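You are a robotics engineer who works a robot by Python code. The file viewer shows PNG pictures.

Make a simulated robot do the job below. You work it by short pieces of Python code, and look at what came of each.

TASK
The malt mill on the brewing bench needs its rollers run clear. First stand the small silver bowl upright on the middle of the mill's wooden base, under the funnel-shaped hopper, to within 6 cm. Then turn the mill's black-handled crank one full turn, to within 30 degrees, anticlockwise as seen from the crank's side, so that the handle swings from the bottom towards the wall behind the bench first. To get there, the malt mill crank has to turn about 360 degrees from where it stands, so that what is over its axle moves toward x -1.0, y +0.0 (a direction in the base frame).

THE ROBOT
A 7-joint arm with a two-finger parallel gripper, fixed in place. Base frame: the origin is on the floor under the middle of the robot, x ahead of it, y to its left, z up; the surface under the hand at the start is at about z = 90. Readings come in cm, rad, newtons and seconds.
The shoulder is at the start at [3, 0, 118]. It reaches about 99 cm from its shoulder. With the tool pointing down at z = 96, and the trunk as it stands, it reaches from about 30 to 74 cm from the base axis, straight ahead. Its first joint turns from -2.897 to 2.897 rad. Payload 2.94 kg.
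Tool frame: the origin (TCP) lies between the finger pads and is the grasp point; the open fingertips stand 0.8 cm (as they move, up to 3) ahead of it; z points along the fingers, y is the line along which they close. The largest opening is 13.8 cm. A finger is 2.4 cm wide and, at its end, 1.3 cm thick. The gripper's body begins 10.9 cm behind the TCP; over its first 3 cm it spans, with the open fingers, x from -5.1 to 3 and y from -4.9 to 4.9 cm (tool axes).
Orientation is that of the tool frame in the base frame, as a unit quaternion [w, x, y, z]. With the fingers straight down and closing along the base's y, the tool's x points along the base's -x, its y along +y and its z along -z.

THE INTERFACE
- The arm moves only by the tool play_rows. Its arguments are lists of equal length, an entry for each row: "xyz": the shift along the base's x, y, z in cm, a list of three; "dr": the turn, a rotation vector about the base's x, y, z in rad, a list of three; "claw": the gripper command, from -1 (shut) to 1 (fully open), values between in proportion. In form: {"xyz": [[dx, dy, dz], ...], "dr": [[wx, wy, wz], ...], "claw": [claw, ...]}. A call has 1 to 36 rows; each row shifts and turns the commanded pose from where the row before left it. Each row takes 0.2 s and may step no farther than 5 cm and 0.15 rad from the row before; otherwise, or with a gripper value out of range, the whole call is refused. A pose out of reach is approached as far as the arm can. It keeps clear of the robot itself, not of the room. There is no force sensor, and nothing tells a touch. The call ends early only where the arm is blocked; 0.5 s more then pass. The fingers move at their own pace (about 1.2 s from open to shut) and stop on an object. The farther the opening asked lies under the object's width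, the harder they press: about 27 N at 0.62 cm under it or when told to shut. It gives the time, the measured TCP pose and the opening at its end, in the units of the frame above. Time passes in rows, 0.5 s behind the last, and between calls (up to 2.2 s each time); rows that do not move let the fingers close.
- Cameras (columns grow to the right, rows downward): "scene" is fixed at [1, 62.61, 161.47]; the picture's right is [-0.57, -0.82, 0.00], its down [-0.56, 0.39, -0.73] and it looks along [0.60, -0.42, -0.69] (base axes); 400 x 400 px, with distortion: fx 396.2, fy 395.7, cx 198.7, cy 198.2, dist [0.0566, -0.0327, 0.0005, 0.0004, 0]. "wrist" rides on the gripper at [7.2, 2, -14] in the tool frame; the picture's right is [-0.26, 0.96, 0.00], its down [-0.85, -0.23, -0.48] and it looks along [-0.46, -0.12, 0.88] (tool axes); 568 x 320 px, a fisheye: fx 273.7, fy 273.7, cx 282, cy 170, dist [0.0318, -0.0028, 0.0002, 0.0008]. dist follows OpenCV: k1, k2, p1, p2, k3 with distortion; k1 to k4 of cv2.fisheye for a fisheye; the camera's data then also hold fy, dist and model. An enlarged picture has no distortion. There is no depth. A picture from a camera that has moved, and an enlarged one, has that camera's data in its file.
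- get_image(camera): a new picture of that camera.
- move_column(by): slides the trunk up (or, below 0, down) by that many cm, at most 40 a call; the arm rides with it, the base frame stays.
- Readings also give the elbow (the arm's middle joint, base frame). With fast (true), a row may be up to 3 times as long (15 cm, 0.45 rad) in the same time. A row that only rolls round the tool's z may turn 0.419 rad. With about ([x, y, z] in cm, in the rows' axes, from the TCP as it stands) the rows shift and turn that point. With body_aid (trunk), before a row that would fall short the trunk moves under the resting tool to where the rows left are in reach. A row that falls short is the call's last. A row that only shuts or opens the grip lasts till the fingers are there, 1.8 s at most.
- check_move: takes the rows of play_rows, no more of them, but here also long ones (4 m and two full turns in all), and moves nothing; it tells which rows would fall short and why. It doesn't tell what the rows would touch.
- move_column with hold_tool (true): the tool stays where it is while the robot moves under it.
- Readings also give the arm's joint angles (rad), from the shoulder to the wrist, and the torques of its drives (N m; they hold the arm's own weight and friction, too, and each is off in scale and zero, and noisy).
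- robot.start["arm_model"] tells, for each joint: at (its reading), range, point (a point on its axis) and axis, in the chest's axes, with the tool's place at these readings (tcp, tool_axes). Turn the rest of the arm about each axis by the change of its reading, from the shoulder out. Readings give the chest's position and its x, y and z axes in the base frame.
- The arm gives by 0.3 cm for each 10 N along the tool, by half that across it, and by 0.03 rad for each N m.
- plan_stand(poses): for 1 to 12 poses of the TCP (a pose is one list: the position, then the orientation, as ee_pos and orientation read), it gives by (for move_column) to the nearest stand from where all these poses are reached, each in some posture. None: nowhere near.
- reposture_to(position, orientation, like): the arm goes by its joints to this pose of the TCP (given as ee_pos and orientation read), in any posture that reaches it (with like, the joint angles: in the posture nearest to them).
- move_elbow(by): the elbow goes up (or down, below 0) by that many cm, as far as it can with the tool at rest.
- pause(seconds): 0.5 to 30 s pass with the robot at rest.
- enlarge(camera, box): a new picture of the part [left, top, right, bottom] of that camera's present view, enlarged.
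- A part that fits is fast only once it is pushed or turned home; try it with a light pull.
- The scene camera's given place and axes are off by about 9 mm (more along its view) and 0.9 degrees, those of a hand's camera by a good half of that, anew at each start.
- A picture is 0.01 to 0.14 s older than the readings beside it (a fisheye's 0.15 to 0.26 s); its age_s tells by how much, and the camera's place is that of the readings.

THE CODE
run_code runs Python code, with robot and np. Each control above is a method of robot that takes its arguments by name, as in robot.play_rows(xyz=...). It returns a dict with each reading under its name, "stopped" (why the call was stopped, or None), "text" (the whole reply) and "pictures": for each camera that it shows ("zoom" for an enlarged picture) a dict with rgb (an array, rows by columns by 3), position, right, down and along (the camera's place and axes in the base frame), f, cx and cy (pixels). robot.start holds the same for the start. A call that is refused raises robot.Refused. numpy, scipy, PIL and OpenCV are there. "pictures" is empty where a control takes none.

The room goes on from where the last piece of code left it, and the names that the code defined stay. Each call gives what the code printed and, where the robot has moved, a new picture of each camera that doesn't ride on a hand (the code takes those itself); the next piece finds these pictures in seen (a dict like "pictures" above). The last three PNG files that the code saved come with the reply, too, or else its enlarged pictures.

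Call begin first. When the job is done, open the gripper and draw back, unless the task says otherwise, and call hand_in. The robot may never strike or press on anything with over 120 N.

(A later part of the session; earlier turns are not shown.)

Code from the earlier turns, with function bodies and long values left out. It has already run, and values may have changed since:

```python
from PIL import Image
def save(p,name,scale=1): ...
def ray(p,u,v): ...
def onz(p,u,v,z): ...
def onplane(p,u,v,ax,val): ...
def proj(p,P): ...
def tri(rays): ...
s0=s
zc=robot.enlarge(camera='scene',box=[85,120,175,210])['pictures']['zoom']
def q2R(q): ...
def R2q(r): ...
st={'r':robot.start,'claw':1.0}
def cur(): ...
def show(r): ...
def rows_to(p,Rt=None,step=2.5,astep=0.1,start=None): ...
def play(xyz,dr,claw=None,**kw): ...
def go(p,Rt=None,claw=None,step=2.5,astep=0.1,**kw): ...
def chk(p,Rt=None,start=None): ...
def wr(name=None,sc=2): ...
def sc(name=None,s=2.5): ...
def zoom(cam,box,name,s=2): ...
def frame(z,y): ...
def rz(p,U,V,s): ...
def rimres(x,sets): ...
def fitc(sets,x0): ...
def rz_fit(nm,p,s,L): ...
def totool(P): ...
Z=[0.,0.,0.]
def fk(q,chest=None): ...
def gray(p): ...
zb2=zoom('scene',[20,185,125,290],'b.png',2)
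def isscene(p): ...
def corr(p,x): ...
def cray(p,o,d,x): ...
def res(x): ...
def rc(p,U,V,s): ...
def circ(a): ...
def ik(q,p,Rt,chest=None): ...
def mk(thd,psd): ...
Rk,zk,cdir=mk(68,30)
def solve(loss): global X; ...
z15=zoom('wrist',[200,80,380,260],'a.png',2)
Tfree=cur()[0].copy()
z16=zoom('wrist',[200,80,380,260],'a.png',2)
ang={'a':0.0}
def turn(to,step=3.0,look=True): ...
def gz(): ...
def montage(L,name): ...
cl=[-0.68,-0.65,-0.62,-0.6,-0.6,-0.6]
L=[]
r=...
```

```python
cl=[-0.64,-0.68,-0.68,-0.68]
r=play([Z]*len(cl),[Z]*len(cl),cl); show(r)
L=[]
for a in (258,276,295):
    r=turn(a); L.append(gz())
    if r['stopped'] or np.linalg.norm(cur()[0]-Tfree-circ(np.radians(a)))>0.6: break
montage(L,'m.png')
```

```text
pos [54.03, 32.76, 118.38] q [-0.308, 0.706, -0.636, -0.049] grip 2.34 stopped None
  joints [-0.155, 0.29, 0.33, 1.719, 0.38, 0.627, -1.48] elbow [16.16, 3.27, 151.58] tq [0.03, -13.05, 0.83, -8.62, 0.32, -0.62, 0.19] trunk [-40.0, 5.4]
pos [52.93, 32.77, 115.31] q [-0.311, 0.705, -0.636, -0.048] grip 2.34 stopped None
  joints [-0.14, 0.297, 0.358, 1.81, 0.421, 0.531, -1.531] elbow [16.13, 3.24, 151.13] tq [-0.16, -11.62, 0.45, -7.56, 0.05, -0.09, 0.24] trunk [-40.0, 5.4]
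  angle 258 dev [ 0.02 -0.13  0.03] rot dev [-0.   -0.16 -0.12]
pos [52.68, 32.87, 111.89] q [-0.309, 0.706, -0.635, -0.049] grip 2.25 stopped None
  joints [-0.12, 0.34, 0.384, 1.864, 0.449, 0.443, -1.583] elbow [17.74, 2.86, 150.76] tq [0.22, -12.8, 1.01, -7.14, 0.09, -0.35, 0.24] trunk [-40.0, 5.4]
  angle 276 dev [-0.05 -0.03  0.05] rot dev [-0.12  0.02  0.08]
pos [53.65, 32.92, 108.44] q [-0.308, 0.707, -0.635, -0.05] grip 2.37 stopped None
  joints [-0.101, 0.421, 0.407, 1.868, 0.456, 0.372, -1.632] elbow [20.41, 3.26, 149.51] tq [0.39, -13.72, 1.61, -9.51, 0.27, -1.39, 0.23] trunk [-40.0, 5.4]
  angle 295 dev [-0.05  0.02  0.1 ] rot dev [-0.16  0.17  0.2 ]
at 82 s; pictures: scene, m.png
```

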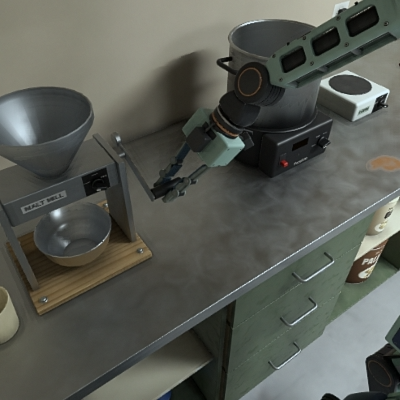

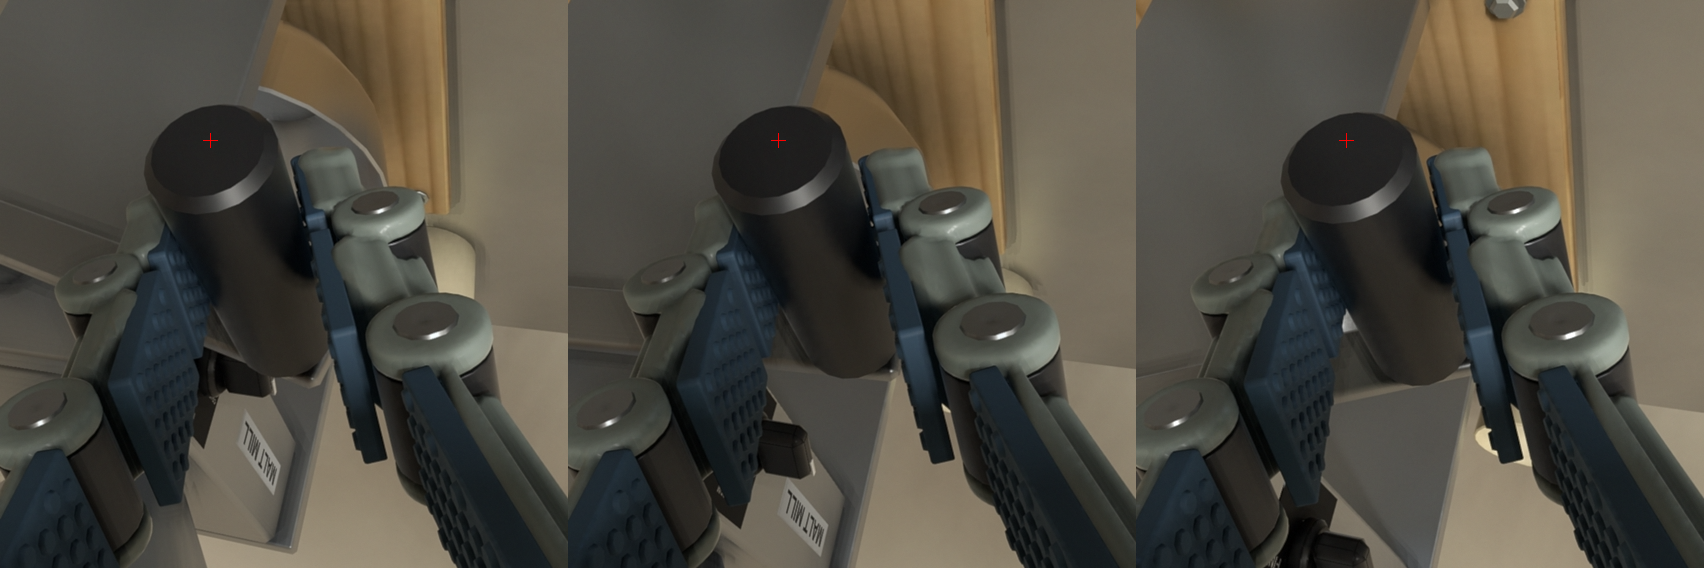

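```python
L=[]
for a in (310,323,335):
    r=turn(a); L.append(gz())
    if r['stopped'] or np.linalg.norm(cur()[0]-Tfree-circ(np.radians(a)))>0.5: break
montage(L,'m.png')
```

```text
pos [55.02, 32.93, 105.68] q [-0.306, 0.708, -0.635, -0.05] grip 2.29 stopped None
  joints [-0.089, 0.499, 0.415, 1.838, 0.449, 0.335, -1.662] elbow [22.69, 3.36, 148.32] tq [1.1, -15.39, 0.7, -9.69, 0.09, -1.66, 0.3] trunk [-40.0, 5.4]
  angle 310 dev [-0.22  0.03 -0.24] rot dev [-0.36  0.31  0.28]
pos [56.63, 32.84, 103.91] q [-0.305, 0.709, -0.634, -0.05] grip 2.3 stopped None
  joints [-0.087, 0.565, 0.412, 1.791, 0.435, 0.326, -1.677] elbow [24.9, 3.32, 146.55] tq [2.0, -18.39, 1.15, -12.04, 0.29, -2.46, 0.29] trunk [-40.0, 5.4]
  angle 323 dev [-0.42 -0.06 -0.3 ] rot dev [-0.47  0.34  0.44]
at 84 s; pictures: scene, m.png
```

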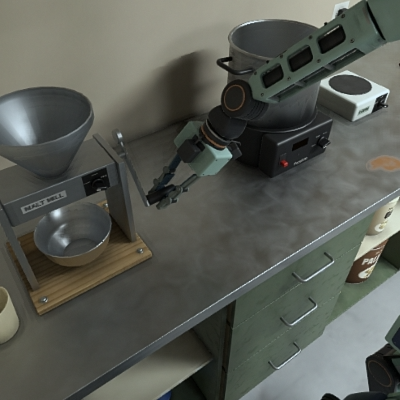

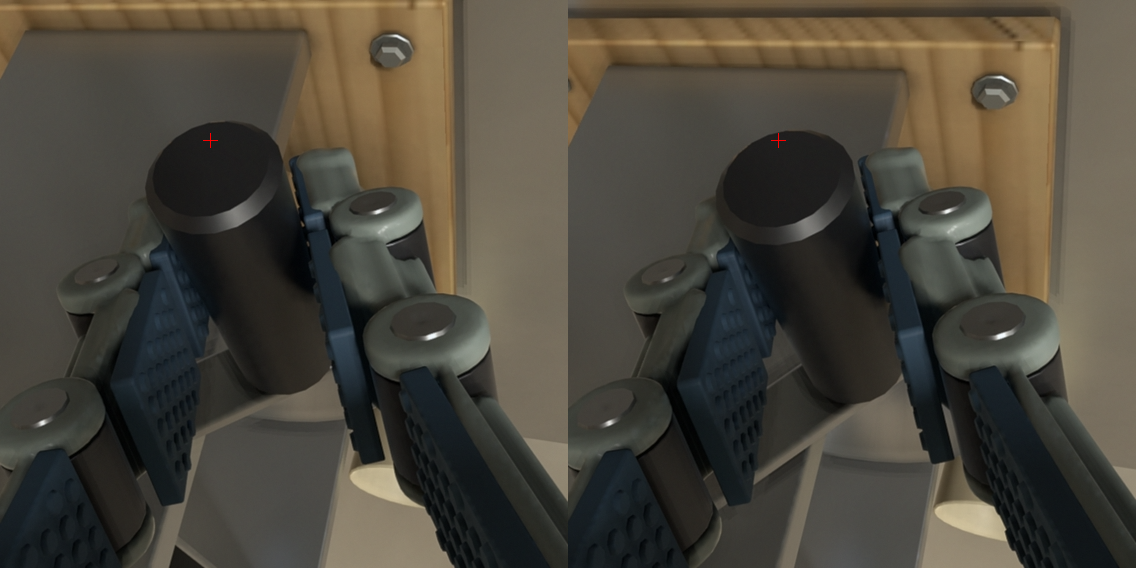

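```python
cl=[-0.65,-0.62,-0.6,-0.6,-0.6]
r=play([Z]*len(cl),[Z]*len(cl),cl); show(r)
print(cur()[0]-Tfree-circ(np.radians(ang['a'])))
L=[gz()]
for a in (334,345):
    r=turn(a); L.append(gz())
    if r['stopped'] or np.linalg.norm(cur()[0]-Tfree-circ(np.radians(a)))>0.5: break
montage(L,'m.png')
```

```text
pos [56.99, 32.88, 104.02] q [-0.305, 0.708, -0.635, -0.05] grip 2.76 stopped None
  joints [-0.091, 0.567, 0.407, 1.785, 0.433, 0.33, -1.674] elbow [24.9, 3.32, 146.55] tq [0.9, -16.95, 2.02, -9.6, 0.29, -1.51, 0.28] trunk [-40.0, 5.4]
[-0.06 -0.02 -0.19]
pos [58.5, 32.85, 103.0] q [-0.305, 0.708, -0.634, -0.051] grip 2.8 stopped None
  joints [-0.093, 0.62, 0.398, 1.731, 0.417, 0.337, -1.681] elbow [26.06, 3.26, 145.48] tq [1.32, -19.07, 1.25, -11.0, 0.23, -1.85, 0.31] trunk [-40.0, 5.4]
  angle 334 dev [-0.35 -0.05 -0.1 ] rot dev [-0.36  0.43  0.4 ]
pos [60.81, 32.79, 102.33] q [-0.307, 0.708, -0.635, -0.05] grip 2.77 stopped None
  joints [-0.099, 0.674, 0.379, 1.653, 0.398, 0.363, -1.677] elbow [27.28, 3.5, 144.15] tq [1.33, -18.9, 2.52, -8.9, 0.33, -1.33, 0.2] trunk [-40.0, 5.4]
  angle 345 dev [-0.01 -0.11 -0.03] rot dev [-0.28  0.24  0.28]
at 88 s; pictures: scene, m.png
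```

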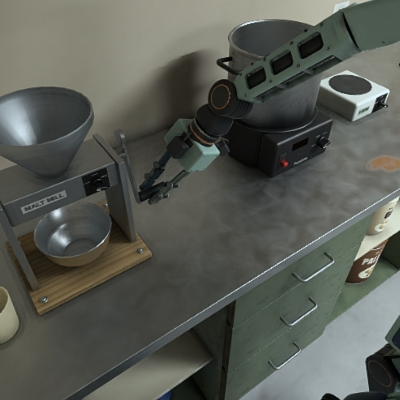

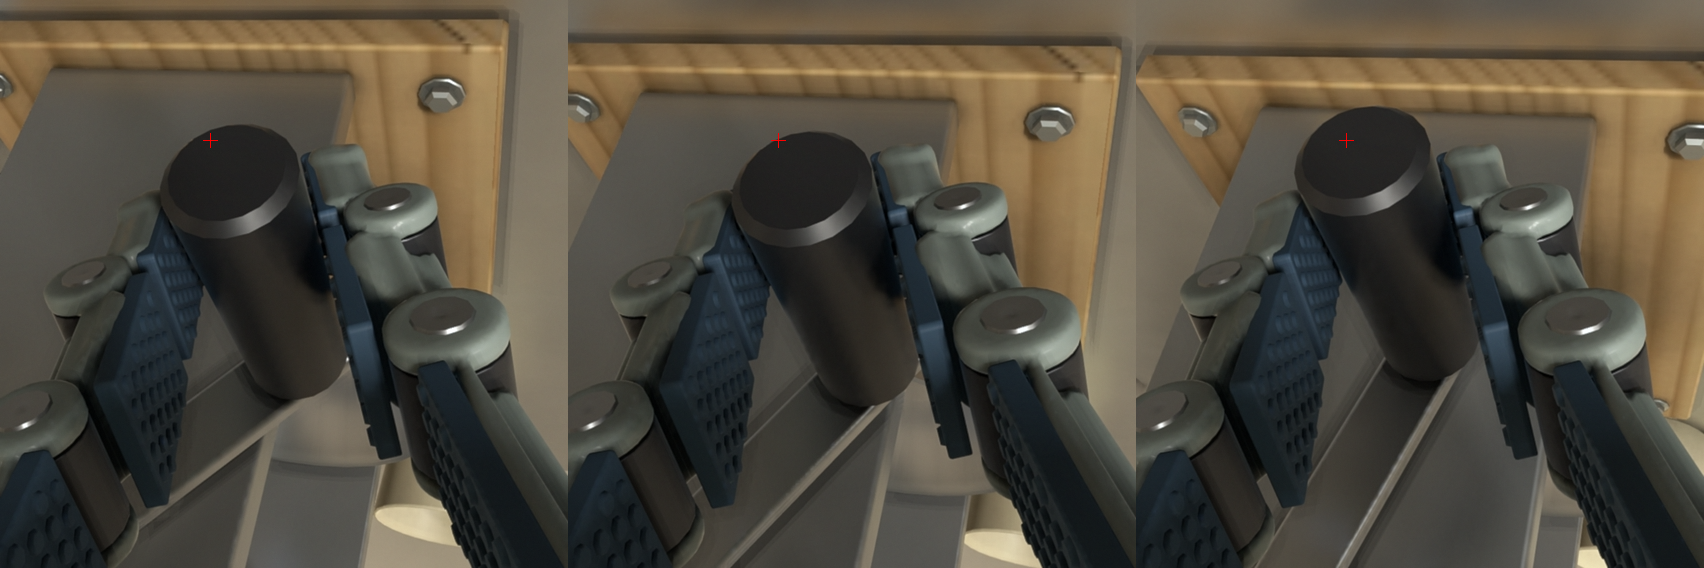

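```python
turn(361.5,step=2.0)
cl=[-0.5,-0.3,-0.1,-0.1]
r=play([Z]*len(cl),[Z]*len(cl),cl); show(r)
montage([z15,gz()],'m.png')
```

```text
pos [64.11, 32.79, 102.01] q [-0.307, 0.707, -0.635, -0.049] grip 2.73 stopped None
  joints [-0.14, 0.737, 0.316, 1.525, 0.415, 0.428, -1.695] elbow [29.08, 4.88, 142.8] tq [0.21, -17.99, 1.8, -8.34, 0.18, -0.82, 0.23] trunk [-40.0, 5.4]
  angle 361.5 dev [ 0.15 -0.11  0.02] rot dev [-0.32  0.16  0.17]
pos [64.1, 32.76, 102.02] q [-0.306, 0.708, -0.635, -0.049] grip 6.2 stopped None
  joints [-0.138, 0.737, 0.318, 1.527, 0.415, 0.428, -1.695] elbow [29.08, 4.88, 142.8] tq [0.49, -17.72, 1.99, -7.37, 0.15, -0.55, 0.19] trunk [-40.0, 5.4]
at 92 s; pictures: scene, m.png
```

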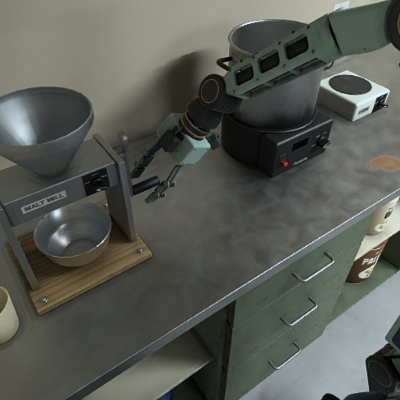

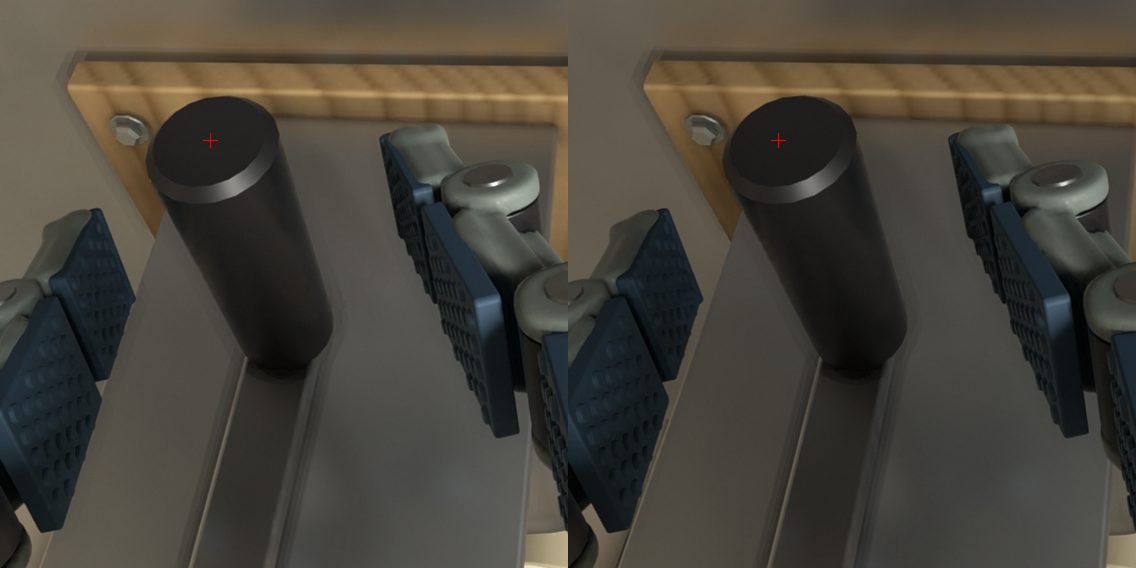

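```python
p,_=cur()
go(p-zk*9,step=1.0)
go([48,20,115],step=2.0,claw=1.0)
r=robot.pause(seconds=3); st['r']=r
sf=sc()
Image.fromarray(np.hstack([s0['rgb'],sf['rgb']]).astype(np.uint8)).resize((1600,800),Image.LANCZOS).save('cmp.png')
zf=robot.enlarge(camera='scene',box=[85,120,175,210])['pictures']['zoom']
Image.fromarray(np.hstack([zc['rgb'],zf['rgb']]).astype(np.uint8)).resize((1600,800),Image.LANCZOS).save('cmp2.png')
zb3=robot.enlarge(camera='scene',box=[20,185,125,290])['pictures']['zoom']
Image.fromarray(np.hstack([zb2['rgb'],zb3['rgb']]).astype(np.uint8)).resize((1600,800),Image.LANCZOS).save('cmp3.png')
```

```text
pos [61.18, 28.41, 109.21] q [-0.307, 0.707, -0.635, -0.049] grip 6.2 stopped None
  joints [-0.024, 0.536, 0.36, 1.649, 0.433, 0.527, -1.712] elbow [24.19, 1.53, 147.61] tq [0.13, -15.26, 1.21, -7.98, 0.15, -0.43, 0.24] trunk [-40.0, 5.4]
pos [47.94, 19.96, 115.08] q [-0.309, 0.706, -0.636, -0.047] grip 13.81 stopped None
  joints [0.298, 0.073, 0.496, 2.103, 0.73, 0.635, -2.012] elbow [8.62, -0.23, 153.51] tq [0.01, -7.5, -0.31, -7.72, 0.3, -0.13, 0.21] trunk [-40.0, 5.4]
at 99 s; pictures: scene, cmp.png, cmp2.png, cmp3.png
```

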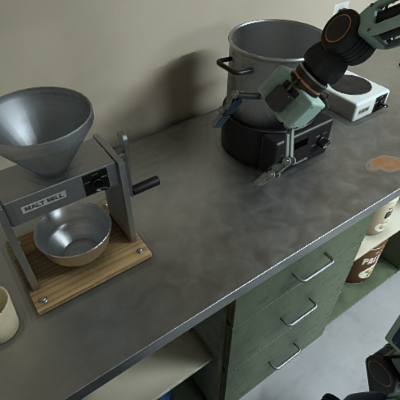

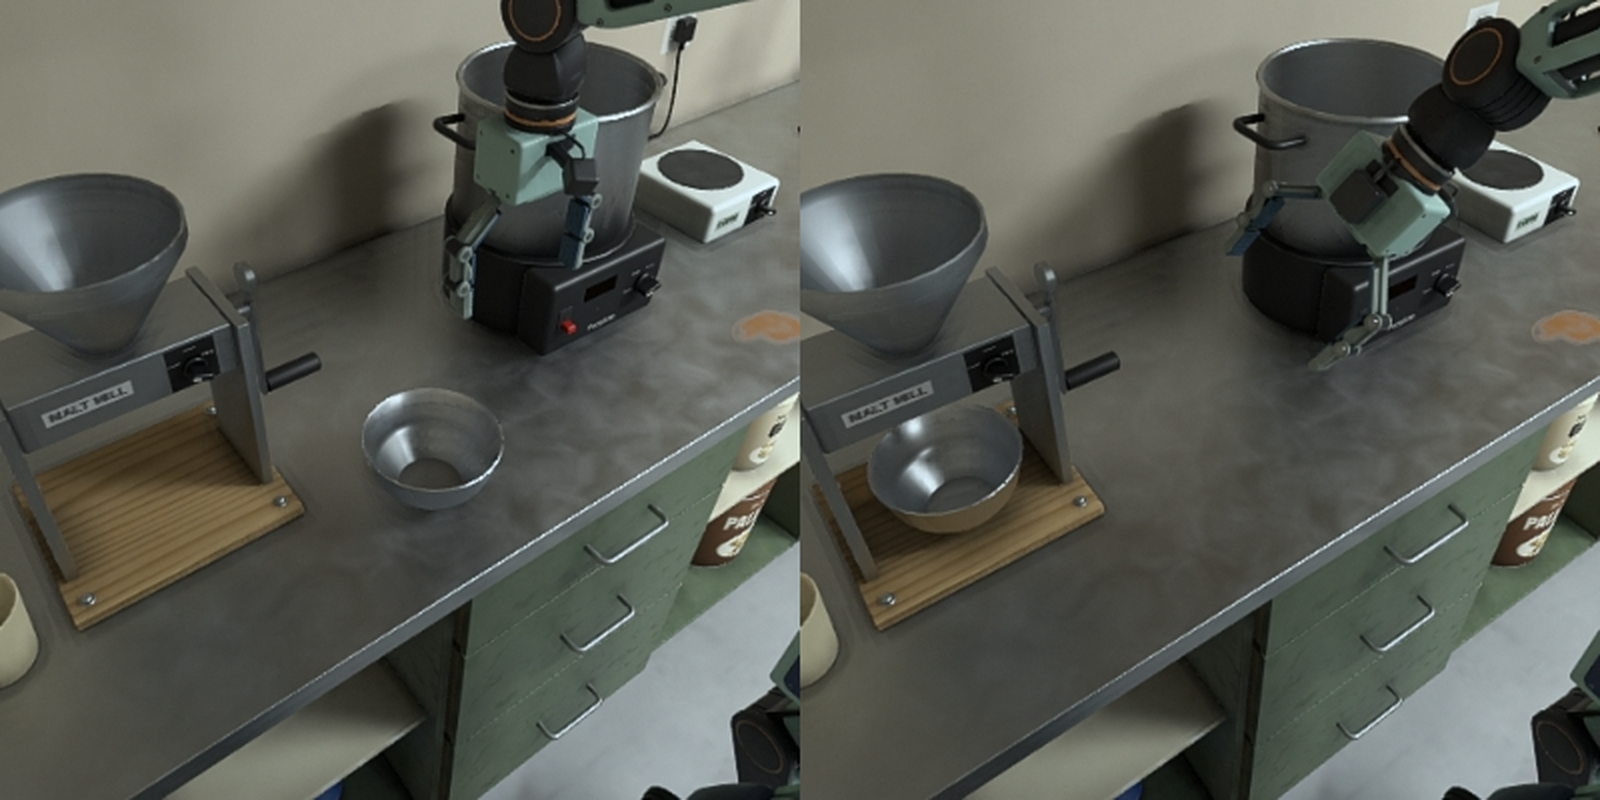

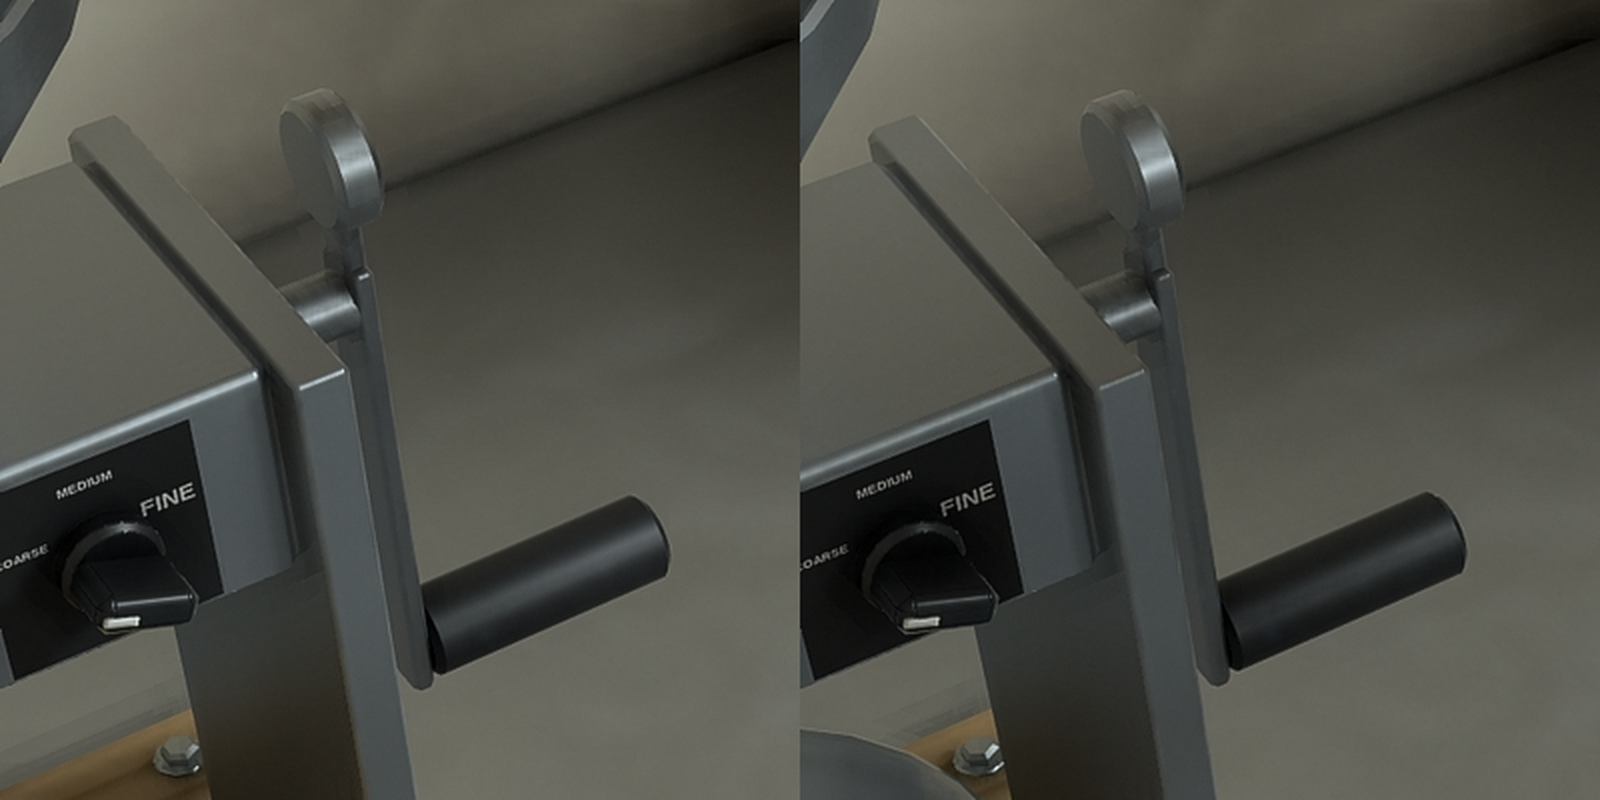

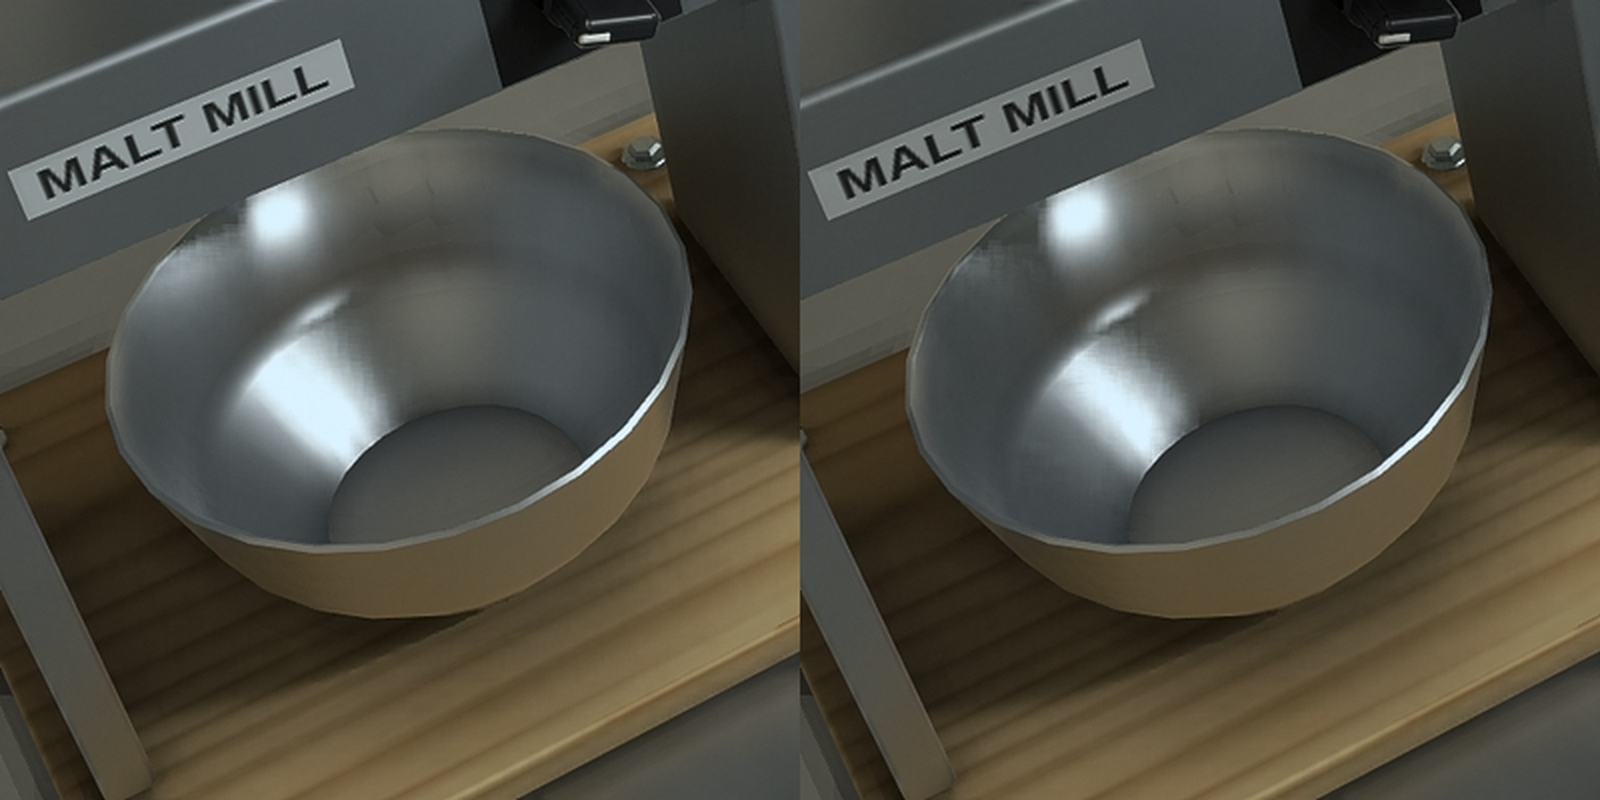

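Request:
hand_in()

```text
Handed in.
```

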